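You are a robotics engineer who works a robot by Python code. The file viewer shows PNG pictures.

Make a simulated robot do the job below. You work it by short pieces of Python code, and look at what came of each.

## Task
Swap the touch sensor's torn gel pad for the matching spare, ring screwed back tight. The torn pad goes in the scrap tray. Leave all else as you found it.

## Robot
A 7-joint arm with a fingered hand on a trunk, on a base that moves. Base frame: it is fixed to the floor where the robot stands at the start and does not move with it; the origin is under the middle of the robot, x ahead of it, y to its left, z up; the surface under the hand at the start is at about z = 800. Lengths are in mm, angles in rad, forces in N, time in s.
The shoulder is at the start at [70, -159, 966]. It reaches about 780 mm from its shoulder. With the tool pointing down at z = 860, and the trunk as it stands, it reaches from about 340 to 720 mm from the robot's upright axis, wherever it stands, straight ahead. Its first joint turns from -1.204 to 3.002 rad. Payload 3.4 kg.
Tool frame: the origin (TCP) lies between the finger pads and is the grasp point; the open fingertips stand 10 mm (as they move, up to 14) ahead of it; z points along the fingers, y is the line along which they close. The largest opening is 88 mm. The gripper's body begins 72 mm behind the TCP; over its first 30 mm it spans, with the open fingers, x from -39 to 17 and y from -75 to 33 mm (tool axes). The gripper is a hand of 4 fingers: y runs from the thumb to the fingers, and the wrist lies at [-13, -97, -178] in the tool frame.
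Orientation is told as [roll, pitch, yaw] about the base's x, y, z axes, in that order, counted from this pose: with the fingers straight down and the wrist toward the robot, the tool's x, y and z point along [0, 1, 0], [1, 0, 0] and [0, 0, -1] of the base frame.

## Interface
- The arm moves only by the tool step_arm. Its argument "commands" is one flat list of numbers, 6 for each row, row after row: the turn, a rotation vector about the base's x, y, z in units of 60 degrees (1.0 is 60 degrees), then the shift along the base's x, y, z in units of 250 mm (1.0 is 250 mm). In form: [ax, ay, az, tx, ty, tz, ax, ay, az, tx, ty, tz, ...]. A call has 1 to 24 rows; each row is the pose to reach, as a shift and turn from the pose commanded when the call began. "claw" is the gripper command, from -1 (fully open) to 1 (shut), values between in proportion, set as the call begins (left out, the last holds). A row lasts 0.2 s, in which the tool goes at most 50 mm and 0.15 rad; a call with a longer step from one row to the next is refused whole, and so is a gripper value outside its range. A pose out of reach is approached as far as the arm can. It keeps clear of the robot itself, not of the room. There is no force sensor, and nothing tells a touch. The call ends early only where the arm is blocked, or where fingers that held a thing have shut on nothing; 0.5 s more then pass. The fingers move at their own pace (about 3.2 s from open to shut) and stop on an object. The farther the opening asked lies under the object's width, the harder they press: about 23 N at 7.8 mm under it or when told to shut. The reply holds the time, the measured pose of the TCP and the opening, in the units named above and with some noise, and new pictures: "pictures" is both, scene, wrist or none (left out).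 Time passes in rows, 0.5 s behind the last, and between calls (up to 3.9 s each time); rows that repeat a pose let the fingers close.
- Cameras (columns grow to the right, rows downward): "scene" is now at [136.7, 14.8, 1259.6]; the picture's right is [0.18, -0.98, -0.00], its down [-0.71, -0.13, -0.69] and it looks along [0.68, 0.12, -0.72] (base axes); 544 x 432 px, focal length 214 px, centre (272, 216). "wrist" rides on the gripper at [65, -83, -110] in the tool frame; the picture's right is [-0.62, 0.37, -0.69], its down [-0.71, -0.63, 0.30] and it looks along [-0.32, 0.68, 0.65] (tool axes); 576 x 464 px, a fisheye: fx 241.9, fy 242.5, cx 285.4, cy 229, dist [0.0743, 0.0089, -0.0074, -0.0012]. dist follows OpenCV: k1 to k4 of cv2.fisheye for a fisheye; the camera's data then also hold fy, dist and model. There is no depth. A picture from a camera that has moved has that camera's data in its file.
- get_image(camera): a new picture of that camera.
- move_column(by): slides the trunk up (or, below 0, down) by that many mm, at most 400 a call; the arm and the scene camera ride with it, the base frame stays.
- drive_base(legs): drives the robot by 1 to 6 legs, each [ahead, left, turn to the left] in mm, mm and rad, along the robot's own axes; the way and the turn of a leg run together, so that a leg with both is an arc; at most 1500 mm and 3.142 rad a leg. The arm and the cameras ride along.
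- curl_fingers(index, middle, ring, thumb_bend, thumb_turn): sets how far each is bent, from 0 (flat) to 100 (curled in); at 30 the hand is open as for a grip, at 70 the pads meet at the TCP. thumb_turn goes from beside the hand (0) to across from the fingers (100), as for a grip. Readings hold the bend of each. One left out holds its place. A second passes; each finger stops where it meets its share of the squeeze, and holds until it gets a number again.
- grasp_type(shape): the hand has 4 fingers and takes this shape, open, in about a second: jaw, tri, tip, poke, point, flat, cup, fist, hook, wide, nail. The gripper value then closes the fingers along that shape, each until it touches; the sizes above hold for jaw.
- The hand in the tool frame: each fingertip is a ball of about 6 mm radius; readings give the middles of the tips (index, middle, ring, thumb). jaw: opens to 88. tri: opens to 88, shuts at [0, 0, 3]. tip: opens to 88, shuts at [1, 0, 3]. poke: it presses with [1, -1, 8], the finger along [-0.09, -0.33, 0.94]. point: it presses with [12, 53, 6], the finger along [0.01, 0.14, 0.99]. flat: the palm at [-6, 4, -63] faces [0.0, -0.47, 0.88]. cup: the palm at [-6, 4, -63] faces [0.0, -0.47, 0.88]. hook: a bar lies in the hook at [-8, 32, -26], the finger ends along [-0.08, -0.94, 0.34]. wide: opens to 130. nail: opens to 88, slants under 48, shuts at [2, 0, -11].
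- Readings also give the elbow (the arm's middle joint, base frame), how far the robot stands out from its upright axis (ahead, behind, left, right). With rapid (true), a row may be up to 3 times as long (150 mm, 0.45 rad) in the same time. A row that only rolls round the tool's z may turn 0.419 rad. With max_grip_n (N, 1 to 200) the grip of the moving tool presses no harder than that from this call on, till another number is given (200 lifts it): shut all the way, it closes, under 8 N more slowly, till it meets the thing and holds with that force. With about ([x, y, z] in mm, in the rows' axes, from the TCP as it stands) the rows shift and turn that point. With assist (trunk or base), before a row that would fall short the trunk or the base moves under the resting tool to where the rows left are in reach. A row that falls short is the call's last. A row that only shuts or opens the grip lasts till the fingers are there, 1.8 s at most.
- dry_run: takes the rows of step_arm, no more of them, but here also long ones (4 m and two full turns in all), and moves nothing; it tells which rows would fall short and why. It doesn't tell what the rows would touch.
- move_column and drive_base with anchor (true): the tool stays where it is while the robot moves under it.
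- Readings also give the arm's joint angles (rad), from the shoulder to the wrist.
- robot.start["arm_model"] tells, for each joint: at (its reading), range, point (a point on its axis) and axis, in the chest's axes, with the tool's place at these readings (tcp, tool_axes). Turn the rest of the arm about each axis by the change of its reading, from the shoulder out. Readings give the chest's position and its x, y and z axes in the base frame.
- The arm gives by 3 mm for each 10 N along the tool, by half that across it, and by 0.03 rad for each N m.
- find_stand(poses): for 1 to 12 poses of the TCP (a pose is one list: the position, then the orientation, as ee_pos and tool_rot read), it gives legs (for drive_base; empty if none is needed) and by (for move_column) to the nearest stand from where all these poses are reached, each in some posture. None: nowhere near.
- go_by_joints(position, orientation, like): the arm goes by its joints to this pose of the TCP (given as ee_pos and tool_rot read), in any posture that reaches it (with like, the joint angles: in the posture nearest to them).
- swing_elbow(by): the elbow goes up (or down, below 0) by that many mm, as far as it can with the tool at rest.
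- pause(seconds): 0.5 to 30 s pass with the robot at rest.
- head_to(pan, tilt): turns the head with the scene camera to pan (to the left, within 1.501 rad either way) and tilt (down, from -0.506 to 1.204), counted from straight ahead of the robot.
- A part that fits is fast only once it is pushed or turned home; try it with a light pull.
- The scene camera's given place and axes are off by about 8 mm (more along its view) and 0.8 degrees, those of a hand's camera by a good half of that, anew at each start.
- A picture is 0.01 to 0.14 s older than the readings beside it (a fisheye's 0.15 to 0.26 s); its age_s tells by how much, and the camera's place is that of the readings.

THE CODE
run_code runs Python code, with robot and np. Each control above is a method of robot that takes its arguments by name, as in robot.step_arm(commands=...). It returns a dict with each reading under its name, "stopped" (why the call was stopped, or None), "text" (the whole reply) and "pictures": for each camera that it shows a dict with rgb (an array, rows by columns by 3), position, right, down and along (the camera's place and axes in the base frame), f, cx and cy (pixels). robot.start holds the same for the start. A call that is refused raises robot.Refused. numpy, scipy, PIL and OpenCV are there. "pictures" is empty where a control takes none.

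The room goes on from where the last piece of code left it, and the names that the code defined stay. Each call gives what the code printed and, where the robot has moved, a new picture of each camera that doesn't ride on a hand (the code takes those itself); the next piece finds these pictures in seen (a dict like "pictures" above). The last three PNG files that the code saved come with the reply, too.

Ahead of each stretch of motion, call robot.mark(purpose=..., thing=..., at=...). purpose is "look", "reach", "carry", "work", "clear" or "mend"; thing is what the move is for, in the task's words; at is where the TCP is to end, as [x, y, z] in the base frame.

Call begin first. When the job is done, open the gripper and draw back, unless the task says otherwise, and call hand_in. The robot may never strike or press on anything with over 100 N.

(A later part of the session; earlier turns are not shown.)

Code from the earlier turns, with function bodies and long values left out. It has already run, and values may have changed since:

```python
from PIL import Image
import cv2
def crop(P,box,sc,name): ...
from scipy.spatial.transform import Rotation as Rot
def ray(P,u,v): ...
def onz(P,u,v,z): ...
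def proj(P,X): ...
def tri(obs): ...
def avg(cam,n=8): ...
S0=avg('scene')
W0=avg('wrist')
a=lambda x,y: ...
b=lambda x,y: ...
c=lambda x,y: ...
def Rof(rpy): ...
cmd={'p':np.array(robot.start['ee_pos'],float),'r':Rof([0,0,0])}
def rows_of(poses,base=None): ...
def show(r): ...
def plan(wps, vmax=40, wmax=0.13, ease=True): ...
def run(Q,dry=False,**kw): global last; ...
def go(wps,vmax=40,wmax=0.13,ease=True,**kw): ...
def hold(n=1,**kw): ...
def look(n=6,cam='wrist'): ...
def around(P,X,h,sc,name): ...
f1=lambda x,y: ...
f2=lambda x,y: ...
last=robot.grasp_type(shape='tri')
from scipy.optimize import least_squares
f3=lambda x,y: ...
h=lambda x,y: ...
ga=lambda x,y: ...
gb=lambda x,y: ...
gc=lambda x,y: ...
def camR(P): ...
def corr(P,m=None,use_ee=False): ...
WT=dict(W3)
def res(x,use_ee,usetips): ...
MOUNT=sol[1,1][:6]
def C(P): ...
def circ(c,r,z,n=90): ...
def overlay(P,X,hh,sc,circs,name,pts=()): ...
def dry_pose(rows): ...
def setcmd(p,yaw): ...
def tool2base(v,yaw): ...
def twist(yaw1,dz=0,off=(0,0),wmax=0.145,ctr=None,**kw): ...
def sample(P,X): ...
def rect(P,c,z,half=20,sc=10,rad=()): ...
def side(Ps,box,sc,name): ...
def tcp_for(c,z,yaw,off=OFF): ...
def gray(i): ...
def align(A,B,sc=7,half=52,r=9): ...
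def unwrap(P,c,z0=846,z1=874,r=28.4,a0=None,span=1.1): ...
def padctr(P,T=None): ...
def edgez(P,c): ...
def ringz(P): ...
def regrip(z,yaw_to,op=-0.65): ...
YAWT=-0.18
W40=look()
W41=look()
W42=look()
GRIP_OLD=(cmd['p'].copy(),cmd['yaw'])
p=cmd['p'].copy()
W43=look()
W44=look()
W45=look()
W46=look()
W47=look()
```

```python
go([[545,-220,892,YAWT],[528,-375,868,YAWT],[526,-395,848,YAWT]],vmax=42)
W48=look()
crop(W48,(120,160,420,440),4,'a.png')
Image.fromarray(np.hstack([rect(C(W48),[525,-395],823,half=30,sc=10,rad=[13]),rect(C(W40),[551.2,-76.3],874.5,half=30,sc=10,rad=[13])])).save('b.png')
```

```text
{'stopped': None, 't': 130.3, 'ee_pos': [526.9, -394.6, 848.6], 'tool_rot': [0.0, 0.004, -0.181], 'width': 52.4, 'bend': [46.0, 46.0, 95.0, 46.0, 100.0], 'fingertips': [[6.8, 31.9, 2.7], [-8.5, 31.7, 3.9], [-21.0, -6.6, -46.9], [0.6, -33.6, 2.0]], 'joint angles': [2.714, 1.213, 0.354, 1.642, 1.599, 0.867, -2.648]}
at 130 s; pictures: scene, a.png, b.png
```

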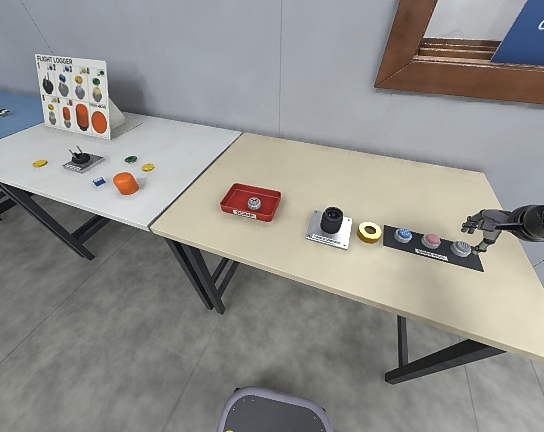

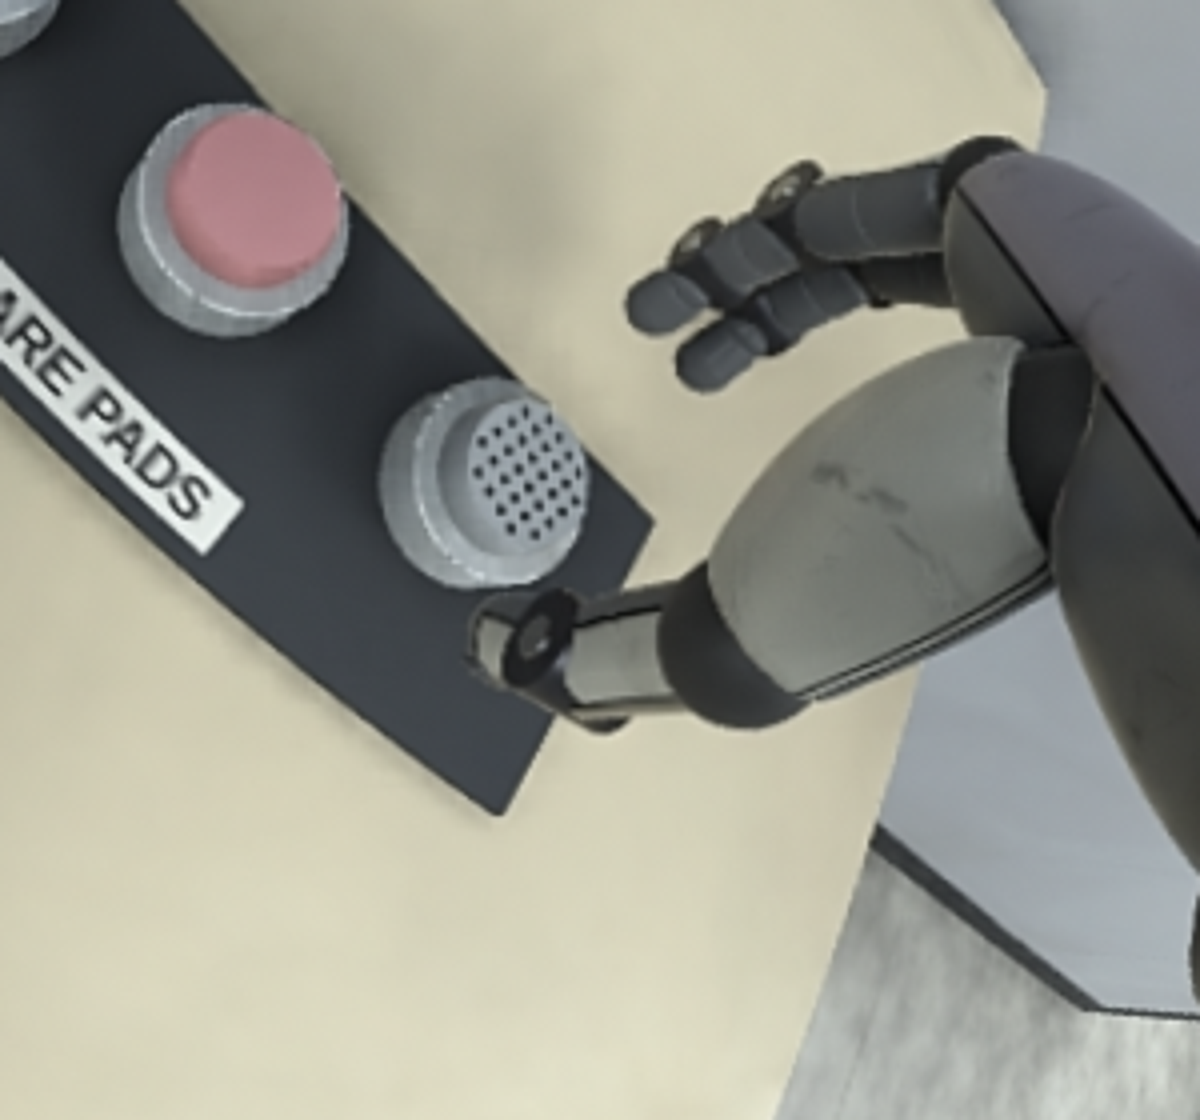

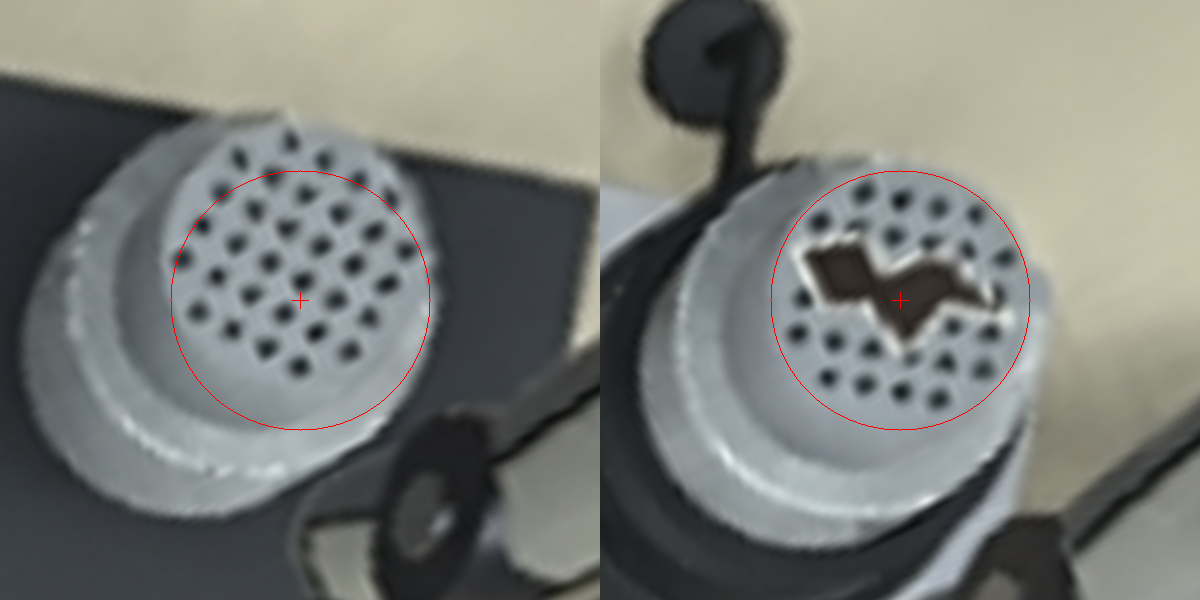

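```python
go([[526.9,-394.7,816,YAWT]],vmax=12)
W49=look()
side([W41,W49],(195,205,335,345),5,'b.png')
```

```text
{'stopped': None, 't': 131.6, 'ee_pos': [528.7, -394.5, 817.0], 'tool_rot': [0.0, 0.004, -0.181], 'width': 52.4, 'bend': [46.0, 46.0, 95.0, 46.0, 100.0], 'fingertips': [[6.8, 31.9, 2.7], [-8.5, 31.7, 3.9], [-21.0, -6.6, -46.9], [0.6, -33.6, 2.0]], 'joint angles': [2.651, 1.22, 0.335, 1.66, 1.548, 0.789, -2.601]}
at 132 s; pictures: scene, b.png
```

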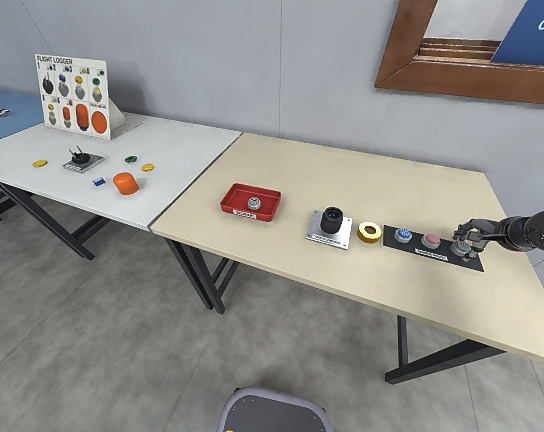

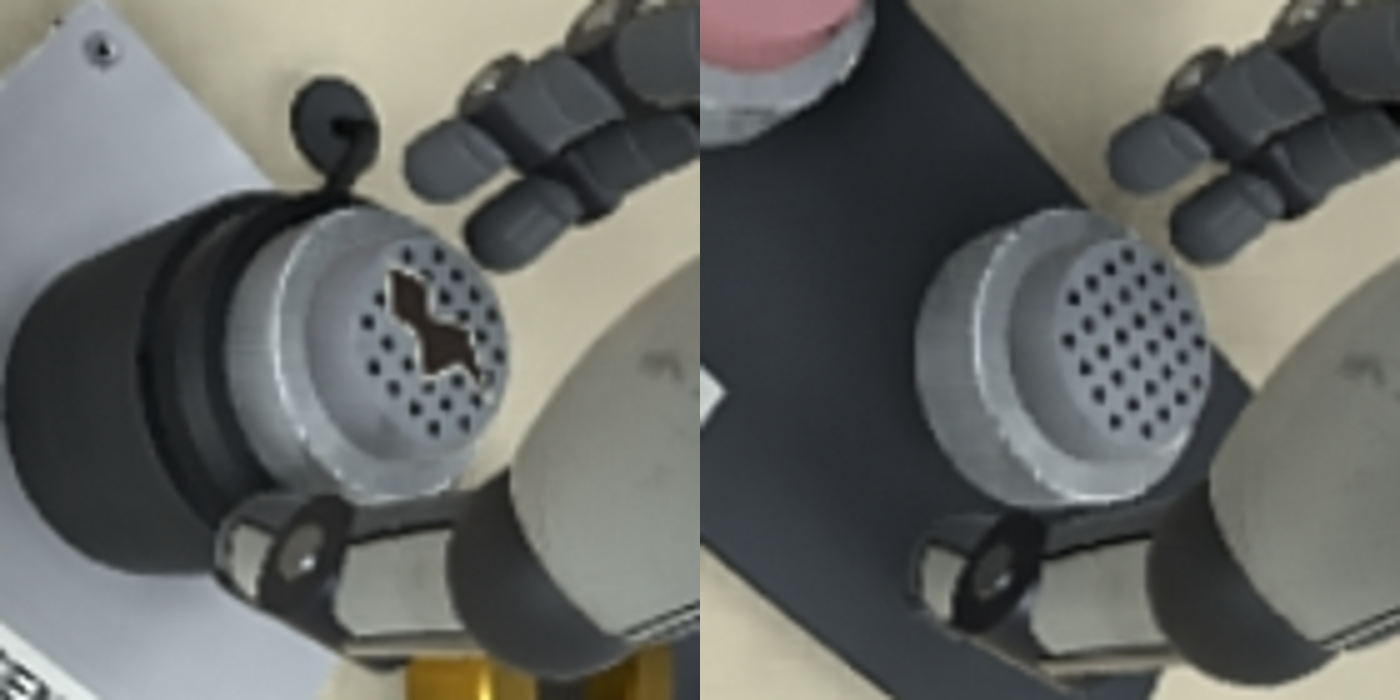

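```python
hold(1,claw=1,max_grip_n=10)
W50=look()
assert 26<last['width']<40
robot.mark(purpose='carry',thing='spare gel pad, into the sensor seat',at=[551.9,-76.4,866.5])
g=GRIP_OLD[0]
go([[526.9,-394.7,845,YAWT],[531,-350,880,YAWT],[549,-115,895,YAWT],[g[0],g[1],892,YAWT]],vmax=36)
W51=look()
side([W43,W51],(165,205,335,345),5,'b.png');side([W42,W50],(165,205,335,345),5,'a.png')
```

```text
{'stopped': None, 't': 133.5, 'ee_pos': [528.7, -394.4, 816.8], 'tool_rot': [0.0, 0.004, -0.181], 'width': 29.3, 'bend': [57.0, 58.0, 99.0, 55.0, 100.0], 'fingertips': [[6.7, 19.5, 3.7], [-6.4, 19.6, 3.1], [-21.0, -6.0, -52.1], [-0.3, -23.6, 2.7]], 'joint angles': [2.651, 1.22, 0.333, 1.66, 1.548, 0.789, -2.601]}
{'stopped': None, 't': 136.5, 'ee_pos': [553.5, -75.9, 893.9], 'tool_rot': [0.0, 0.004, -0.181], 'width': 29.2, 'bend': [57.0, 58.0, 100.0, 55.0, 100.0], 'fingertips': [[6.7, 19.5, 3.7], [-6.4, 19.6, 3.1], [-20.7, -3.5, -55.9], [-0.3, -23.6, 2.7]], 'joint angles': [2.484, 0.431, 0.73, 1.758, 1.686, 0.929, -1.81]}
at 137 s; pictures: scene, b.png, a.png
```

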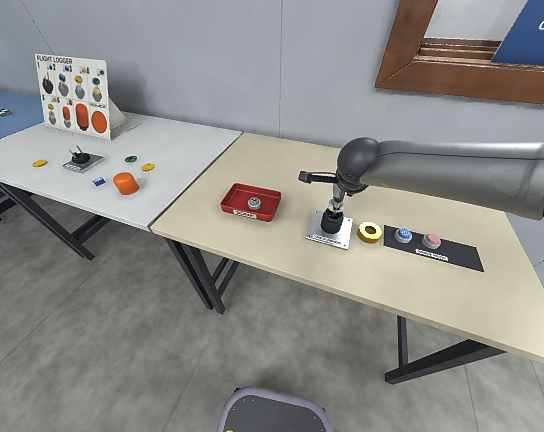

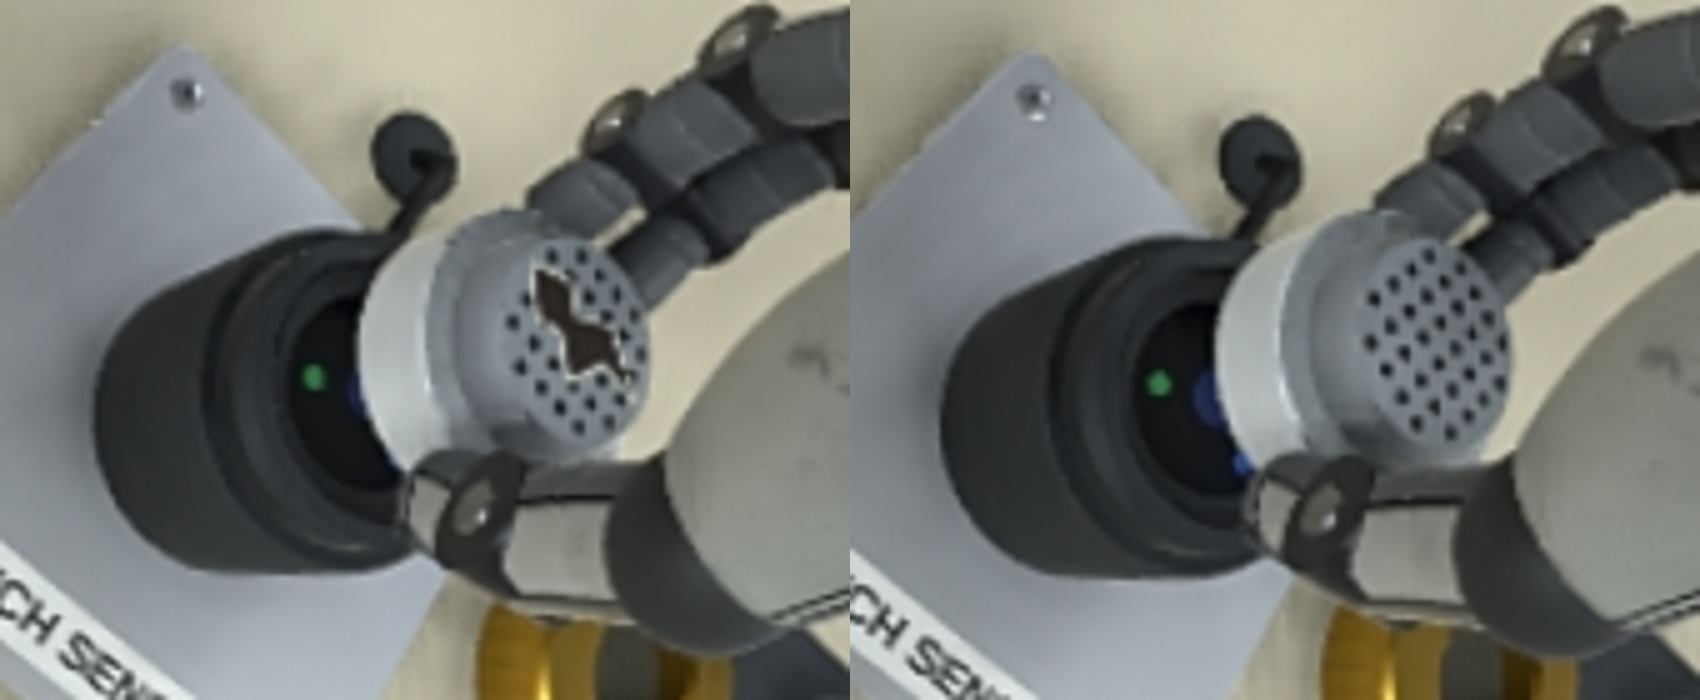

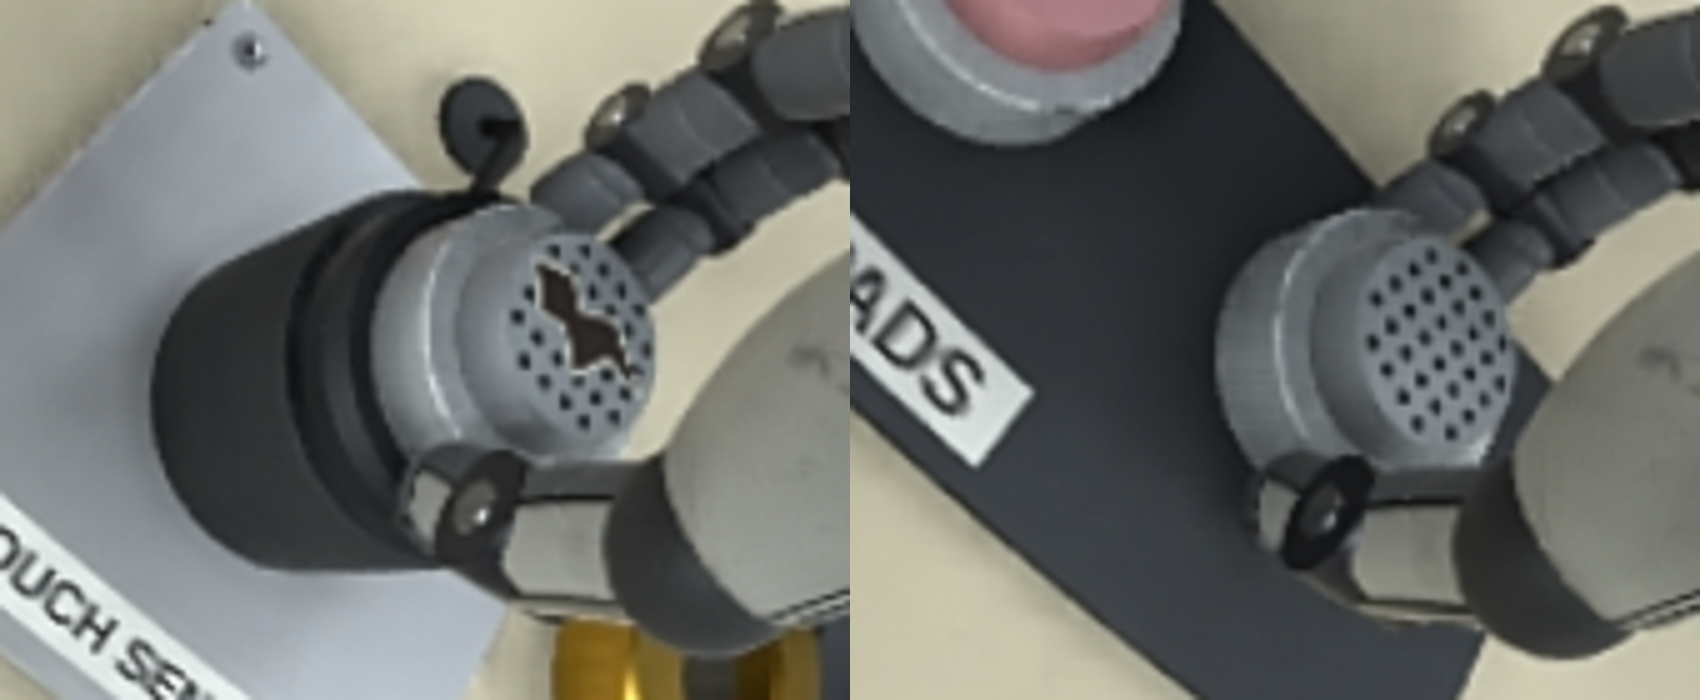

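```python
from scipy import ndimage as ndi
def CT(): return corr(WT,MOUNT)   # camera in the tool frame
def at_pose(P,p,yaw,rp=(0,0.004)):
    Q=dict(P);Q['ee']=(list(p),[rp[0],rp[1],yaw]);return C(Q)
def dots(P,ctr=(281,273),rad=21):
    g=gray(P['rgb']);d=ndi.gaussian_filter(g,2.0)-ndi.gaussian_filter(g,0.7)
    mx=(d==ndi.maximum_filter(d,3))&(d>8);out=[]
    for v,u in zip(*np.where(mx)):
        if np.hypot(u-ctr[0],v-ctr[1])<rad:
            du=(d[v,u-1]-d[v,u+1])/(2*(d[v,u-1]-2*d[v,u]+d[v,u+1]));dv=(d[v-1,u]-d[v+1,u])/(2*(d[v-1,u]-2*d[v,u]+d[v+1,u]))
            out.append((u+du,v+dv))
    return np.array(out)
G=np.array([(i-2.5,j-2.5) for i in range(6) for j in range(6) if not(i in(0,5) and j in (0,5))])
def fitdots(P,Cm,z,c0,ctr=None,rad=21):
    ctr=proj(Cm,[*c0,z])[0] if ctr is None else ctr
    D=dots(P,ctr,rad);X=np.array([onz(Cm,u,v,z)[:2] for u,v in D]);best=None
    def model(x): return G@np.array([[np.cos(x[2]),np.sin(x[2])],[-np.sin(x[2]),np.cos(x[2])]])*x[3]+x[:2]
    for dx in np.arange(-3,3.1,.5):
        for dy in np.arange(-3,3.1,.5):
            for a_ in np.arange(0,np.pi/2,.06):
                x=np.array([c0[0]+dx,c0[1]+dy,a_,3.78]);s=np.minimum(np.linalg.norm(model(x)[:,None]-X[None],axis=2).min(1),1).sum()
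                if best is None or s<best[0]: best=(s,x)
    x=best[1]
    for th in (0.8,0.45,0.4):
        dd=np.linalg.norm(model(x)[:,None]-X[None],axis=2);j=dd.argmin(1);k=dd.min(1)<th
        x=least_squares(lambda x:(model(x)[k]-X[j[k]]).ravel(),x).x
    return np.round(x,3).tolist(),int(k.sum())
for n,P in dict(W41=W41,W42=W42,W43=W43,W44=W44,W49=W49,W50=W50,W51=W51).items(): print(n,fitdots(P,CT(),-7.5,(0,0)))
# hand position from the fixed plate, against the view with the torn pad seated
def locate(P,ref,refp,refyaw,p0,yaw,feats):
    Cr=at_pose(ref,refp,refyaw);p=np.array(p0,float)
    for it in range(2):
        Cn=at_pose(P,p,yaw);uv=[];Xs=[]
        for X,hs in feats:
            A=gray(sample(Cr,grid(X,hs)));B=gray(sample(Cn,grid(X,hs+4)))
            R_=cv2.matchTemplate(B,A,cv2.TM_CCOEFF_NORMED);_,v,_,l=cv2.minMaxLoc(R_)
            if v>0.8: uv.append(proj(Cn,np.array(X)+[(l[1]-40)/10,(l[0]-40)/10,0])[0]);Xs.append(X)
        o=least_squares(lambda p:(proj(at_pose(P,p,yaw),Xs)-np.array(uv)).ravel(),p);p=o.x
    return p,len(Xs),np.abs(o.fun).max().round(2)
def grid(X,hs):
    g=np.arange(-hs*10,hs*10+1)/10;a_,b_=np.meshgrid(g,g,indexing='ij');return np.stack([X[0]+a_,X[1]+b_,np.full(a_.shape,X[2])],-1)
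FE=[([600,-39.9,807],9),([509.6,-22.8,807],9),([491.8,-113.7,807],8),([511,-42,806.5],9),([506,-65,806.5],9),([501,-88,806.5],9),([627,-90,801],9)]
for n,P in dict(W40=W40,W41=W41,W43=W43,W47=W47,W51=W51).items(): print(n,P['cmd'][0],P['ee'][0],locate(P,W42,GRIP_OLD[0],YAWT,P['cmd'][0],YAWT,FE))
```

```text
W41 ([0.934, -0.253, 0.014, 3.802], 21)
W42 ([1.486, 0.182, 0.001, 3.727], 21)
W43 ([1.657, -0.878, 0.003, 3.681], 22)
W44 ([2.269, -0.33, 0.015, 3.7], 21)
W49 ([0.654, -0.321, 0.322, 3.767], 32)
W50 ([0.149, -0.1, 0.32, 3.794], 32)
W51 ([0.262, -0.205, 0.315, 3.814], 32)
W40 [552.48 -76.01 895.  ] [550.3, -77.3, 896.1] (array([550.86, -76.7 , 894.08]), 7, np.float64(0.17))
W41 [551.89 -76.43 867.  ] [552.8, -77.1, 868.2] (array([552.32, -76.43, 865.78]), 7, np.float64(0.24))
W43 [551.89 -76.43 892.  ] [552.3, -77.5, 891.8] (array([552.22, -76.81, 890.37]), 7, np.float64(0.09))
W47 [556. -70. 900.] [554.8, -70.7, 901.7] (array([556.32, -68.36, 899.32]), 7, np.float64(0.18))
W51 [551.89 -76.43 892.  ] [553.5, -75.9, 893.9] (array([552.83, -76.49, 891.67]), 7, np.float64(0.45))
at 137 s; pictures: none, as the robot has not moved
```

```python
run(np.array([[551.8,-76.2,886,YAWT],[551.75,-76.05,879,YAWT],[551.75,-76.05,873,YAWT],[551.75,-76.05,869,YAWT],[551.75,-76.05,866.5,YAWT],[551.75,-76.05,865,YAWT]]))
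W52=look()
print(locate(W52,W42,GRIP_OLD[0],YAWT,cmd['p'],YAWT,FE),fitdots(W52,CT(),-7.5,(0,0)))
side([W42,W52],(165,205,335,345),5,'b.png')
```

```text
{'stopped': None, 't': 138.0, 'ee_pos': [553.1, -77.5, 869.4], 'tool_rot': [0.003, -0.001, -0.181], 'width': 29.3, 'bend': [57.0, 58.0, 100.0, 56.0, 100.0], 'fingertips': [[6.6, 20.7, 2.7], [-6.2, 18.6, 3.5], [-20.7, -3.5, -55.9], [-0.9, -23.7, 3.5]], 'joint angles': [2.463, 0.408, 0.682, 1.787, 1.632, 0.864, -1.738]}
(array([553.01, -75.52, 868.52]), 7, np.float64(0.14)) ([-1.448, -0.199, 0.342, 3.741], 26)
at 138 s; pictures: scene, b.png
```

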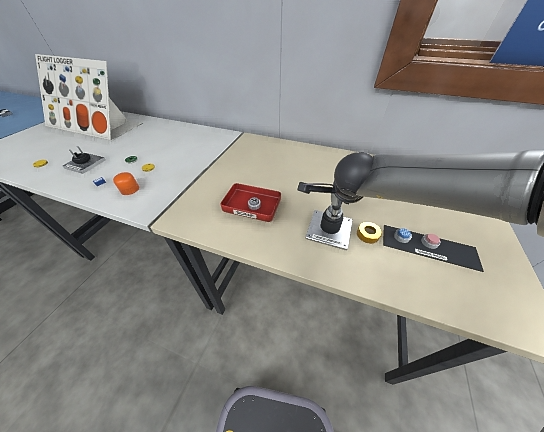

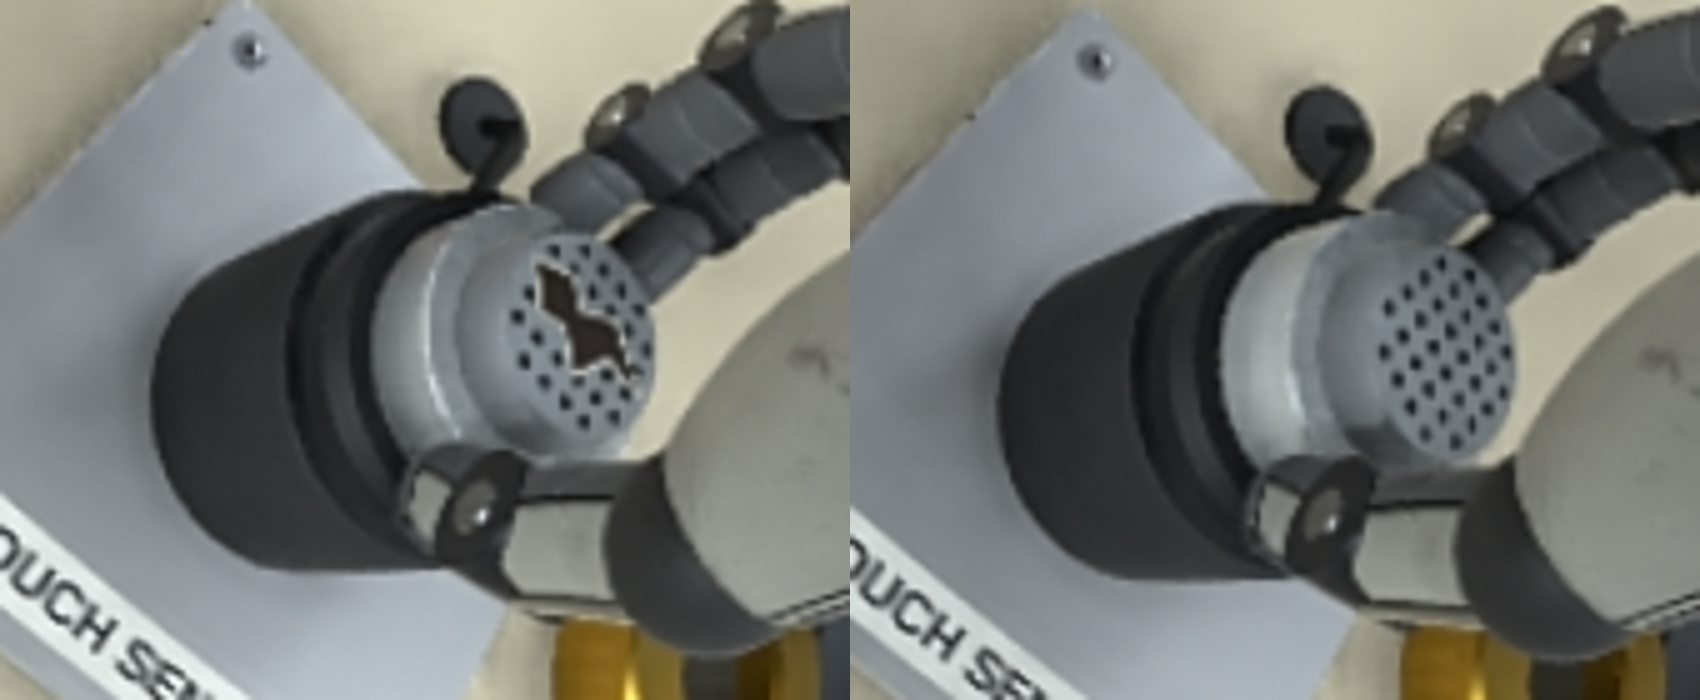

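```python
def pnp(P,Cm,z,c0,sgn=1):
    x,_=fitdots(P,Cm,z,c0);D=dots(P,proj(Cm,[x[0],x[1],z])[0],24)
    def model(q):
        X=np.c_[G*3.78,np.zeros(len(G))];return proj(Cm,(Rot.from_rotvec([q[3],q[4],0])*Rot.from_rotvec([0,0,q[5]])).apply(X)+q[:3])
    q=np.array([x[0],x[1],z,0,0,x[2]])
    for th in (1.2,0.8,0.6,0.55):
        dd=np.linalg.norm(model(q)[:,None]-D[None],axis=2);j=dd.argmin(1);k=dd.min(1)<th
        q=least_squares(lambda q:(model(q)[k]-D[j[k]]).ravel(),q).x
    n=Rot.from_rotvec([q[3],q[4],0]).apply([0,0,sgn])
    return q[:3].round(2).tolist(),'up',n.round(3).tolist(),int(k.sum())
for n,P in dict(W41=W41,W42=W42,W43=W43,W49=W49,W50=W50,W51=W51,W52=W52).items(): print(n,pnp(P,CT(),-7.5,(0,0),-1))
def boost(P,g=0.5):
    Q=dict(P);Q['rgb']=(255*(P['rgb']/255.)**g).astype(np.uint8);return Q
side([boost(W41),boost(W52)],(215,235,305,325),9,'b.png')
side([boost(W47)],(200,255,280,335),12,'a.png')
```

```text
W41 ([0.73, 0.02, -7.16], 'up', [0.009, -0.014, -1.0], 21)
W42 ([0.75, 1.15, -6.27], 'up', [0.006, 0.012, -1.0], 22)
W43 ([0.44, 0.7, -5.51], 'up', [-0.015, 0.005, -1.0], 23)
W49 ([-0.06, 0.6, -6.34], 'up', [0.005, -0.015, -1.0], 32)
W50 ([0.08, 0.01, -7.38], 'up', [0.0, -0.012, -1.0], 32)
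W51 ([0.39, -0.34, -7.69], 'up', [0.015, -0.006, -1.0], 32)
W52 ([-1.12, -0.62, -8.05], 'up', [-0.071, -0.014, -0.997], 32)
at 138 s; pictures: b.png, a.png
```

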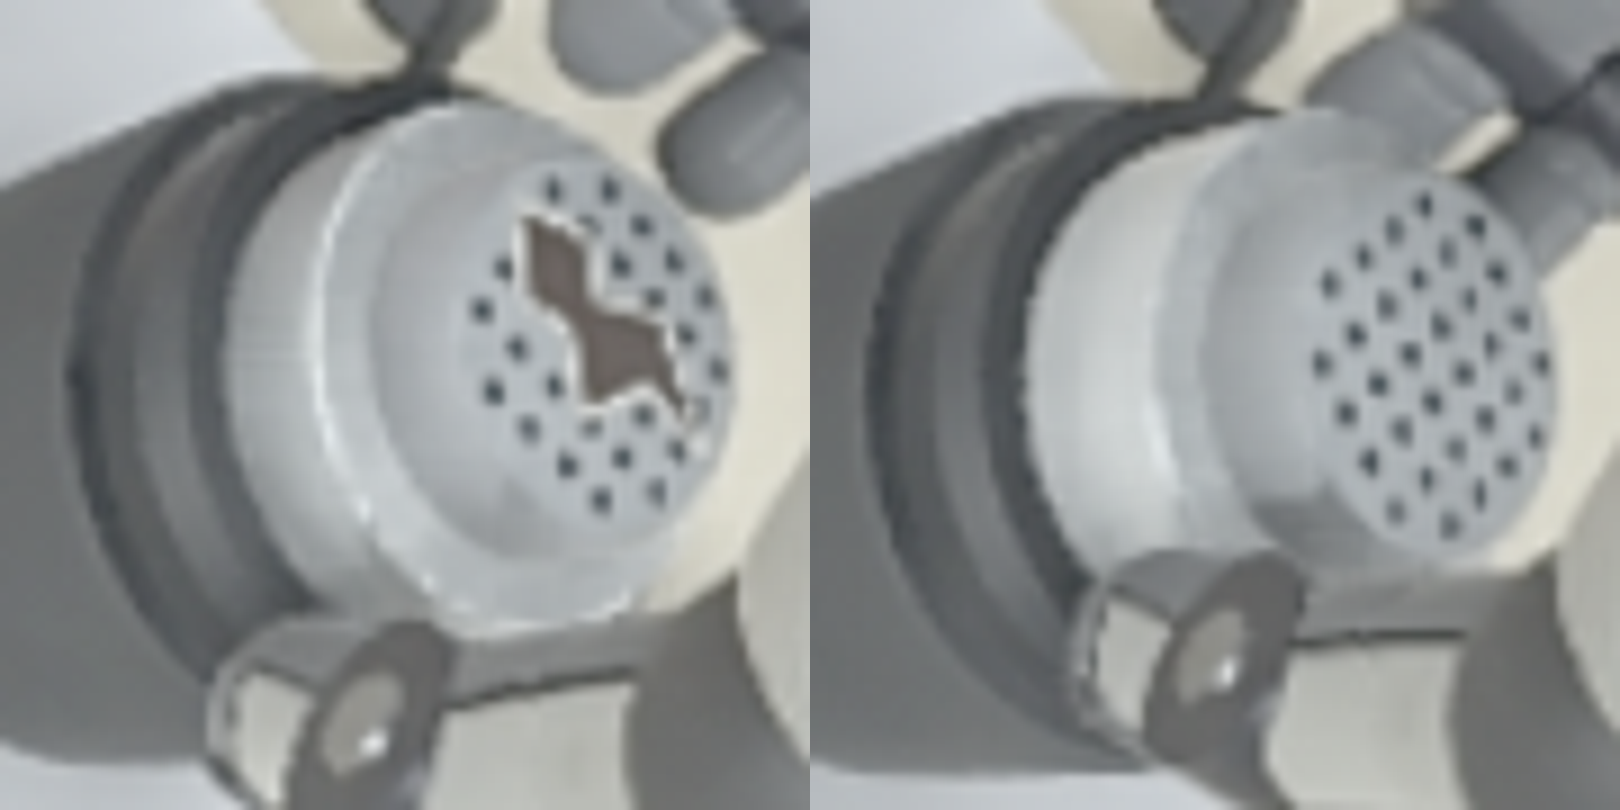

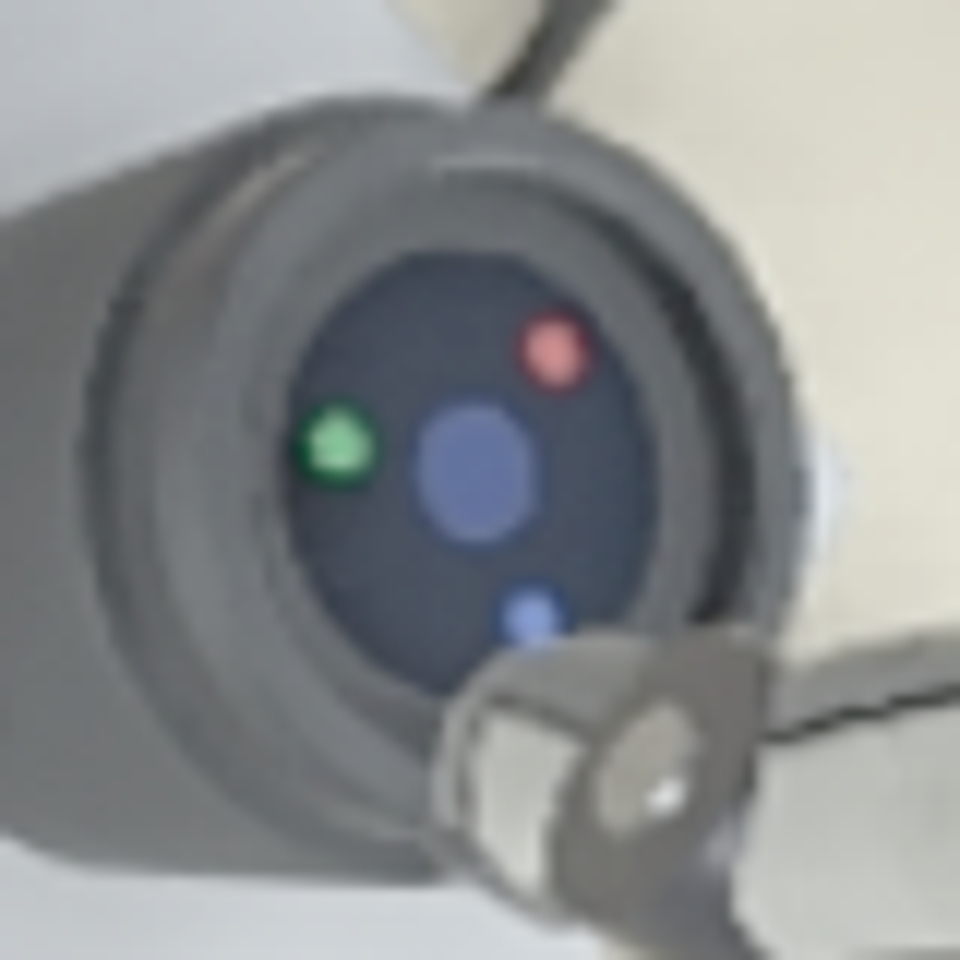

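```python
robot.mark(purpose='work',thing='seat the spare gel pad',at=[551.5,-77.2,865])
run(np.array([[551.6,-76.7,868,YAWT],[551.5,-77.5,867.7,YAWT],[551.5,-77.5,866.2,YAWT],[551.5,-77.2,865,YAWT]]))
W53=look()
print(locate(W53,W42,GRIP_OLD[0],YAWT,cmd['p'],YAWT,FE),pnp(W53,CT(),-7.5,(0,0),-1))
side([boost(W41),boost(W53)],(215,235,305,325),9,'b.png')
```

```text
{'stopped': None, 't': 139.1, 'ee_pos': [553.4, -77.6, 869.0], 'tool_rot': [0.001, -0.001, -0.18], 'width': 29.9, 'bend': [58.0, 58.0, 100.0, 56.0, 100.0], 'fingertips': [[7.7, 18.7, 3.0], [-8.0, 18.3, 2.5], [-20.7, -3.5, -55.9], [-0.9, -23.7, 3.5]], 'joint angles': [2.464, 0.41, 0.681, 1.789, 1.63, 0.864, -1.74]}
(array([553.39, -75.62, 868.02]), 7, np.float64(0.26)) ([-0.26, -1.09, -8.16], 'up', [-0.001, -0.024, -1.0], 32)
at 139 s; pictures: scene, b.png
```

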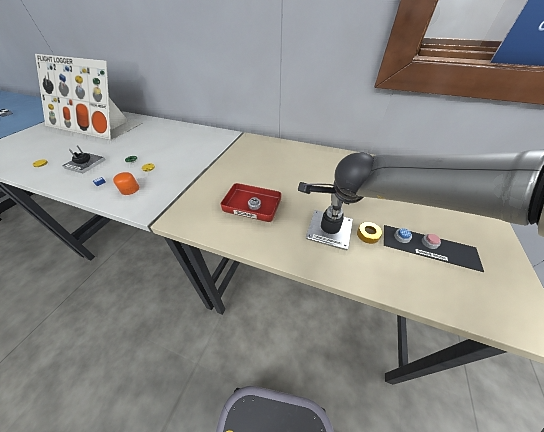

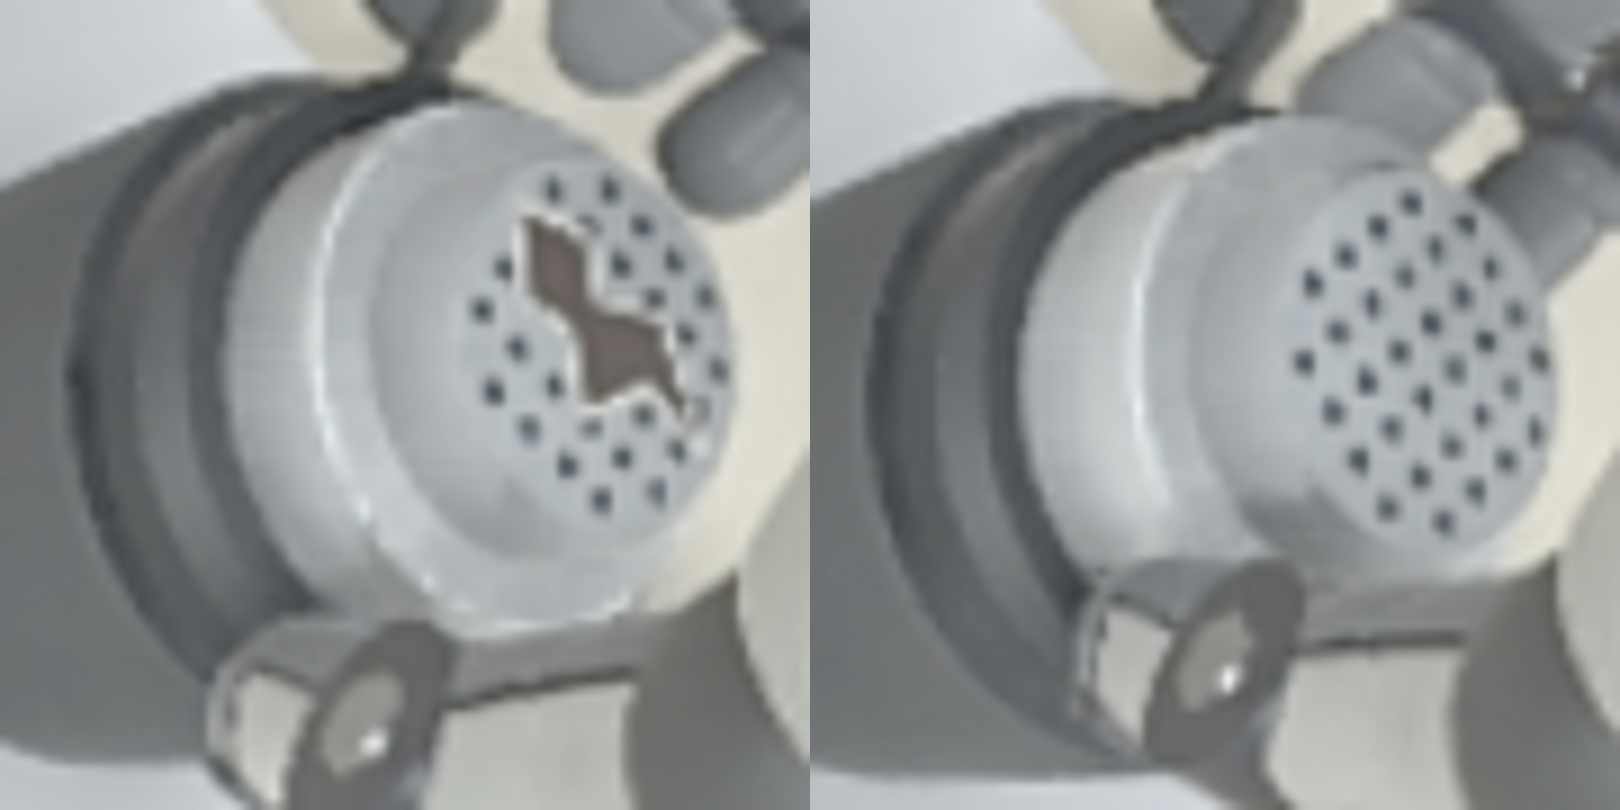

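```python
def pose6(P,q):
    Q=dict(P);Q['ee']=(list(q[:3]),list(q[3:6]));return C(Q)
Cref=at_pose(W42,GRIP_OLD[0],YAWT)
def locate6(P,feats=FE,Cr=None,sig=0.003):
    Cr=Cr or Cref
    q0=np.r_[P['ee'][0],P['ee'][1]].astype(float);q=q0.copy()
    for it in range(3):
        Cn=pose6(P,q);uv=[];Xs=[]
        for X,hs in feats:
            A=gray(sample(Cr,grid(X,hs)));B=gray(sample(Cn,grid(X,hs+4)))
            R_=cv2.matchTemplate(B,A,cv2.TM_CCOEFF_NORMED);_,v,_,l=cv2.minMaxLoc(R_)
            if v>0.8: uv.append(proj(Cn,np.array(X)+[(l[1]-40)/10,(l[0]-40)/10,0])[0]);Xs.append(X)
        o=least_squares(lambda q:np.r_[(proj(pose6(P,q),Xs)-np.array(uv)).ravel()/0.12,(q[3:]-q0[3:])/sig],q,x_scale=[1,1,1,.01,.01,.01]);q=o.x
    return q
Qs={n:locate6(P) for n,P in dict(W41=W41,W42=W42,W47=W47,W52=W52,W53=W53).items()}
for n,q in Qs.items():
    P=globals()[n];print(n,q[:3],(q[3:]*1000).round(1), pnp(P,pose6(P,q),874.5,(552.5,-75.7)) if n!='W47' else '')
c0=[552.5,-75.7]
ims=[rect(pose6(boost(globals()[n]),Qs[n]),c0,855.5,half=30,sc=11,rad=[19,23.5]) for n in ('W47','W41','W52','W53')]
Image.fromarray(np.vstack([np.hstack(ims[:2]),np.hstack(ims[2:])])).save('a.png')
```

```text
W41 [552.43 -76.26 865.88] [  -2.1    5.7 -179.7] ([552.62, -75.54, 873.04], 'up', [-0.006, 0.012, 1.0], 21)
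W42 [551.82 -76.41 867.02] [  -0.4    3.2 -180.1] ([553.1, -75.88, 873.28], 'up', [0.017, 0.004, 1.0], 22)
W47 [556.09 -68.39 899.14] [   0.1    1.1 -179. ] 
W52 [552.85 -75.67 868.29] [   0.5    0.5 -179.5] ([552.05, -76.67, 876.34], 'up', [-0.026, -0.068, 0.997], 32)
W53 [553.2  -75.6  867.85] [  -0.2    0.  -177.7] ([552.08, -75.66, 876.0], 'up', [-0.024, 0.003, 1.0], 32)
at 139 s; pictures: a.png
```

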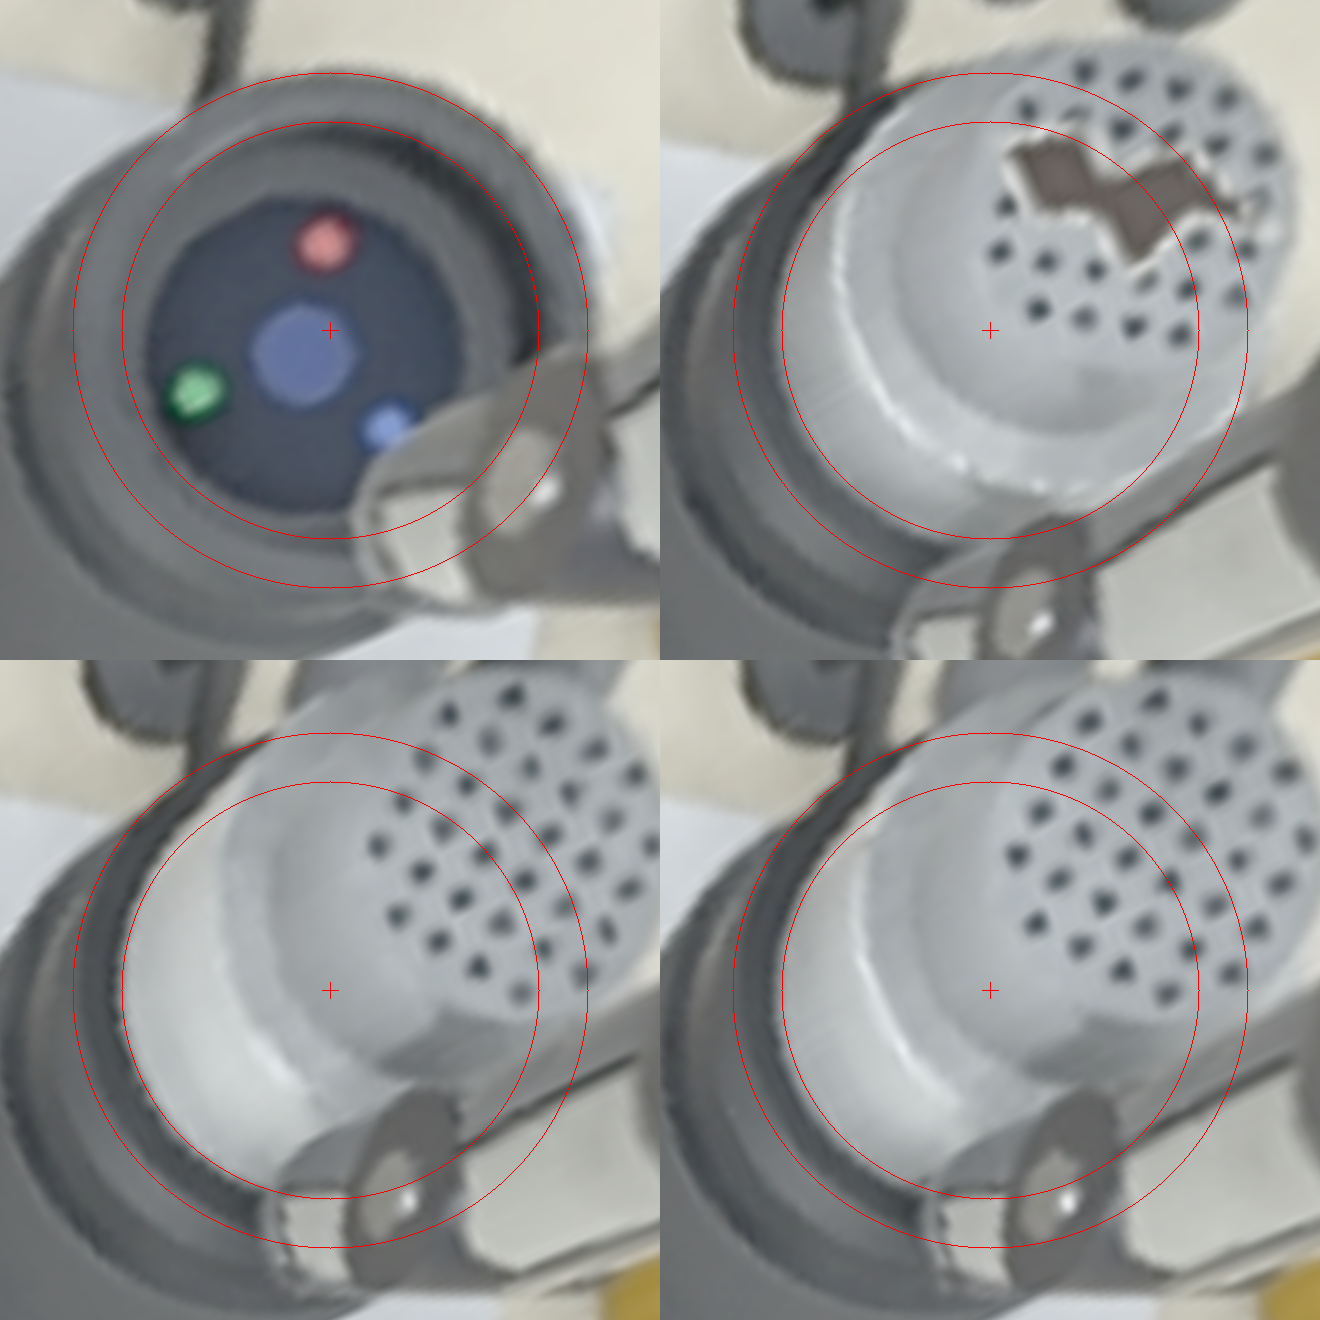

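```python
def padstate(P):
    q=locate6(P);t,_,n,k=pnp(P,pose6(P,q),874.5,(552.5,-75.7));print('hand',q[:3],(q[3:]*1000).round(1),'top',t,'up',n,'base',np.array(t)-21*np.array(n),k);return q
run(np.array([[551.1,-76.7,869,YAWT],[550.7,-76.5,868.6,YAWT]]))
W54=look();q=padstate(W54)
Image.fromarray(np.hstack([ims[1],rect(pose6(boost(W54),q),c0,855.5,half=30,sc=11,rad=[19,23.5])])).save('a.png')
```

```text
{'stopped': None, 't': 139.6, 'ee_pos': [552.7, -77.5, 869.7], 'tool_rot': [0.001, 0.002, -0.179], 'width': 29.4, 'bend': [58.0, 58.0, 100.0, 55.0, 100.0], 'fingertips': [[7.6, 20.1, 3.4], [-7.5, 19.7, 4.7], [-20.7, -3.5, -55.9], [0.3, -24.5, 3.1]], 'joint angles': [2.466, 0.41, 0.684, 1.789, 1.637, 0.869, -1.744]}
hand [552.82 -75.76 868.2 ] [  -0.9    0.6 -179. ] top [551.96, -75.77, 876.21] up [-0.021, -0.008, 1.0] base [552.4  -75.6  855.21] 32
at 140 s; pictures: scene, a.png
```

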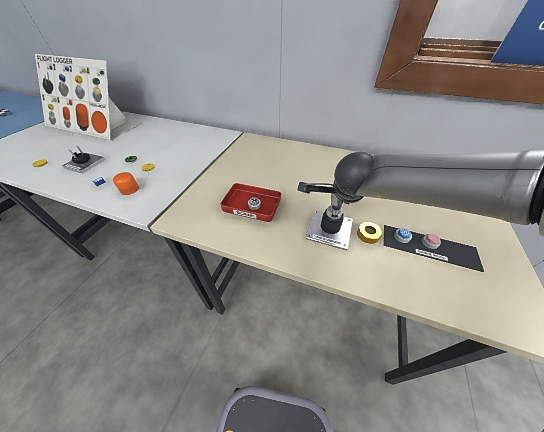

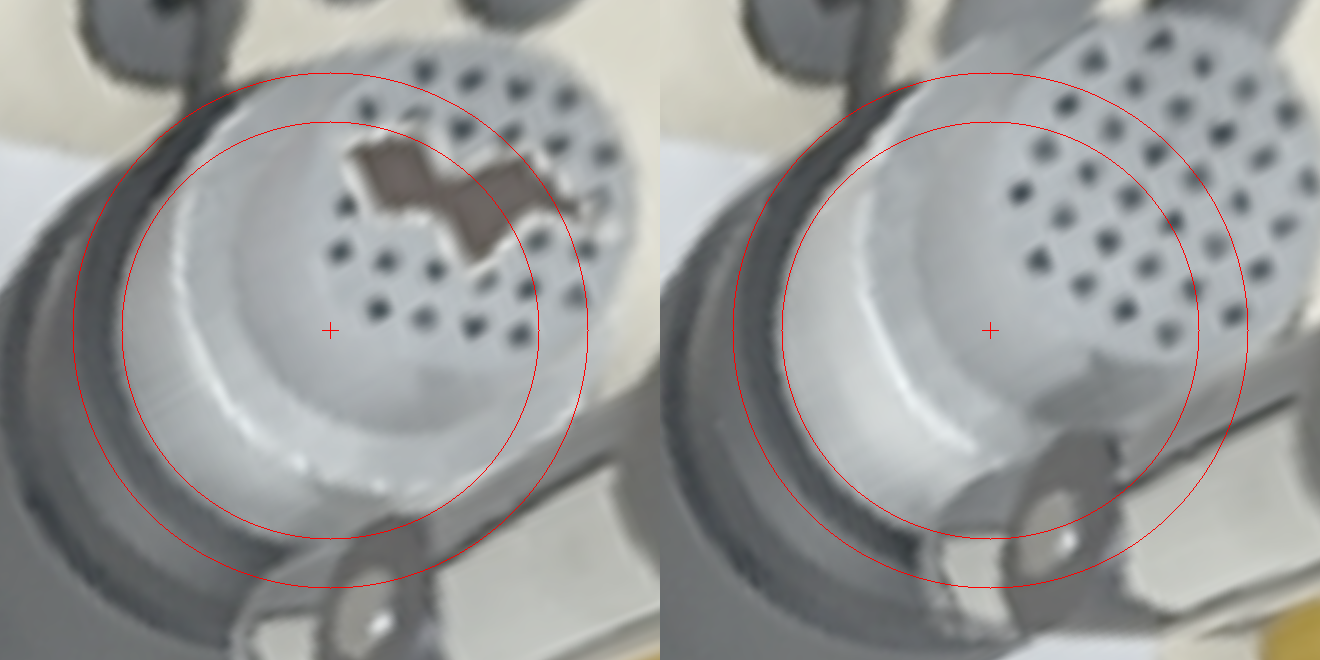

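```python
def edge_r(P,q,z=855.5,angs=np.radians([55,65,75,90,105,120,135,150])):
    Cm=pose6(P,q);out=[];rr=np.linspace(16.5,22.5,121)
    for a_ in angs:
        A_,R_=np.meshgrid(a_+np.linspace(-.08,.08,9),rr);g=gray(sample(Cm,np.stack([c0[0]+R_*np.cos(A_),c0[1]+R_*np.sin(A_),np.full(A_.shape,z)],-1))).mean(1)
        th=(g[:15].mean()+g.min())/2;out.append(rr[np.argmax(g<th)])
    return np.array(out)
for n in ('W41','W42','W52','W53'): print(n,edge_r(globals()[n],Qs[n]))
print('W54',edge_r(W54,q))
run(np.array([[550.1,-76.5,868.4,YAWT],[549.8,-76.5,867.4,YAWT]]))
W55=look();q=padstate(W55);print('W55',edge_r(W55,q))
Image.fromarray(np.hstack([ims[1],rect(pose6(boost(W55),q),c0,855.5,half=30,sc=11,rad=[19,23.5])])).save('a.png')
```

```text
W41 [19.   19.3  19.3  19.25 19.2  19.3  19.35 19.35]
W42 [19.15 19.25 19.15 19.15 19.25 19.3  19.35 19.45]
W52 [19.45 19.25 19.1  19.   18.95 18.85 19.1  19.15]
W53 [19.35 19.25 19.25 19.25 19.4  19.55 19.5  19.55]
W54 [19.3  19.25 19.15 19.25 19.3  19.3  19.4  19.55]
{'stopped': None, 't': 140.2, 'ee_pos': [551.6, -77.2, 869.6], 'tool_rot': [0.001, 0.002, -0.181], 'width': 29.4, 'bend': [58.0, 58.0, 100.0, 55.0, 100.0], 'fingertips': [[7.6, 20.1, 3.4], [-8.0, 20.6, 4.2], [-20.7, -3.5, -55.9], [0.3, -24.5, 3.1]], 'joint angles': [2.466, 0.412, 0.684, 1.791, 1.637, 0.869, -1.742]}
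hand [552.43 -75.6  868.49] [  -1.2    3.2 -179.2] top [552.0, -75.94, 876.19] up [-0.017, -0.019, 1.0] base [552.36 -75.54 855.19] 32
W55 [19.35 19.35 19.3  19.35 19.4  19.4  19.5  19.55]
at 140 s; pictures: scene, a.png
```

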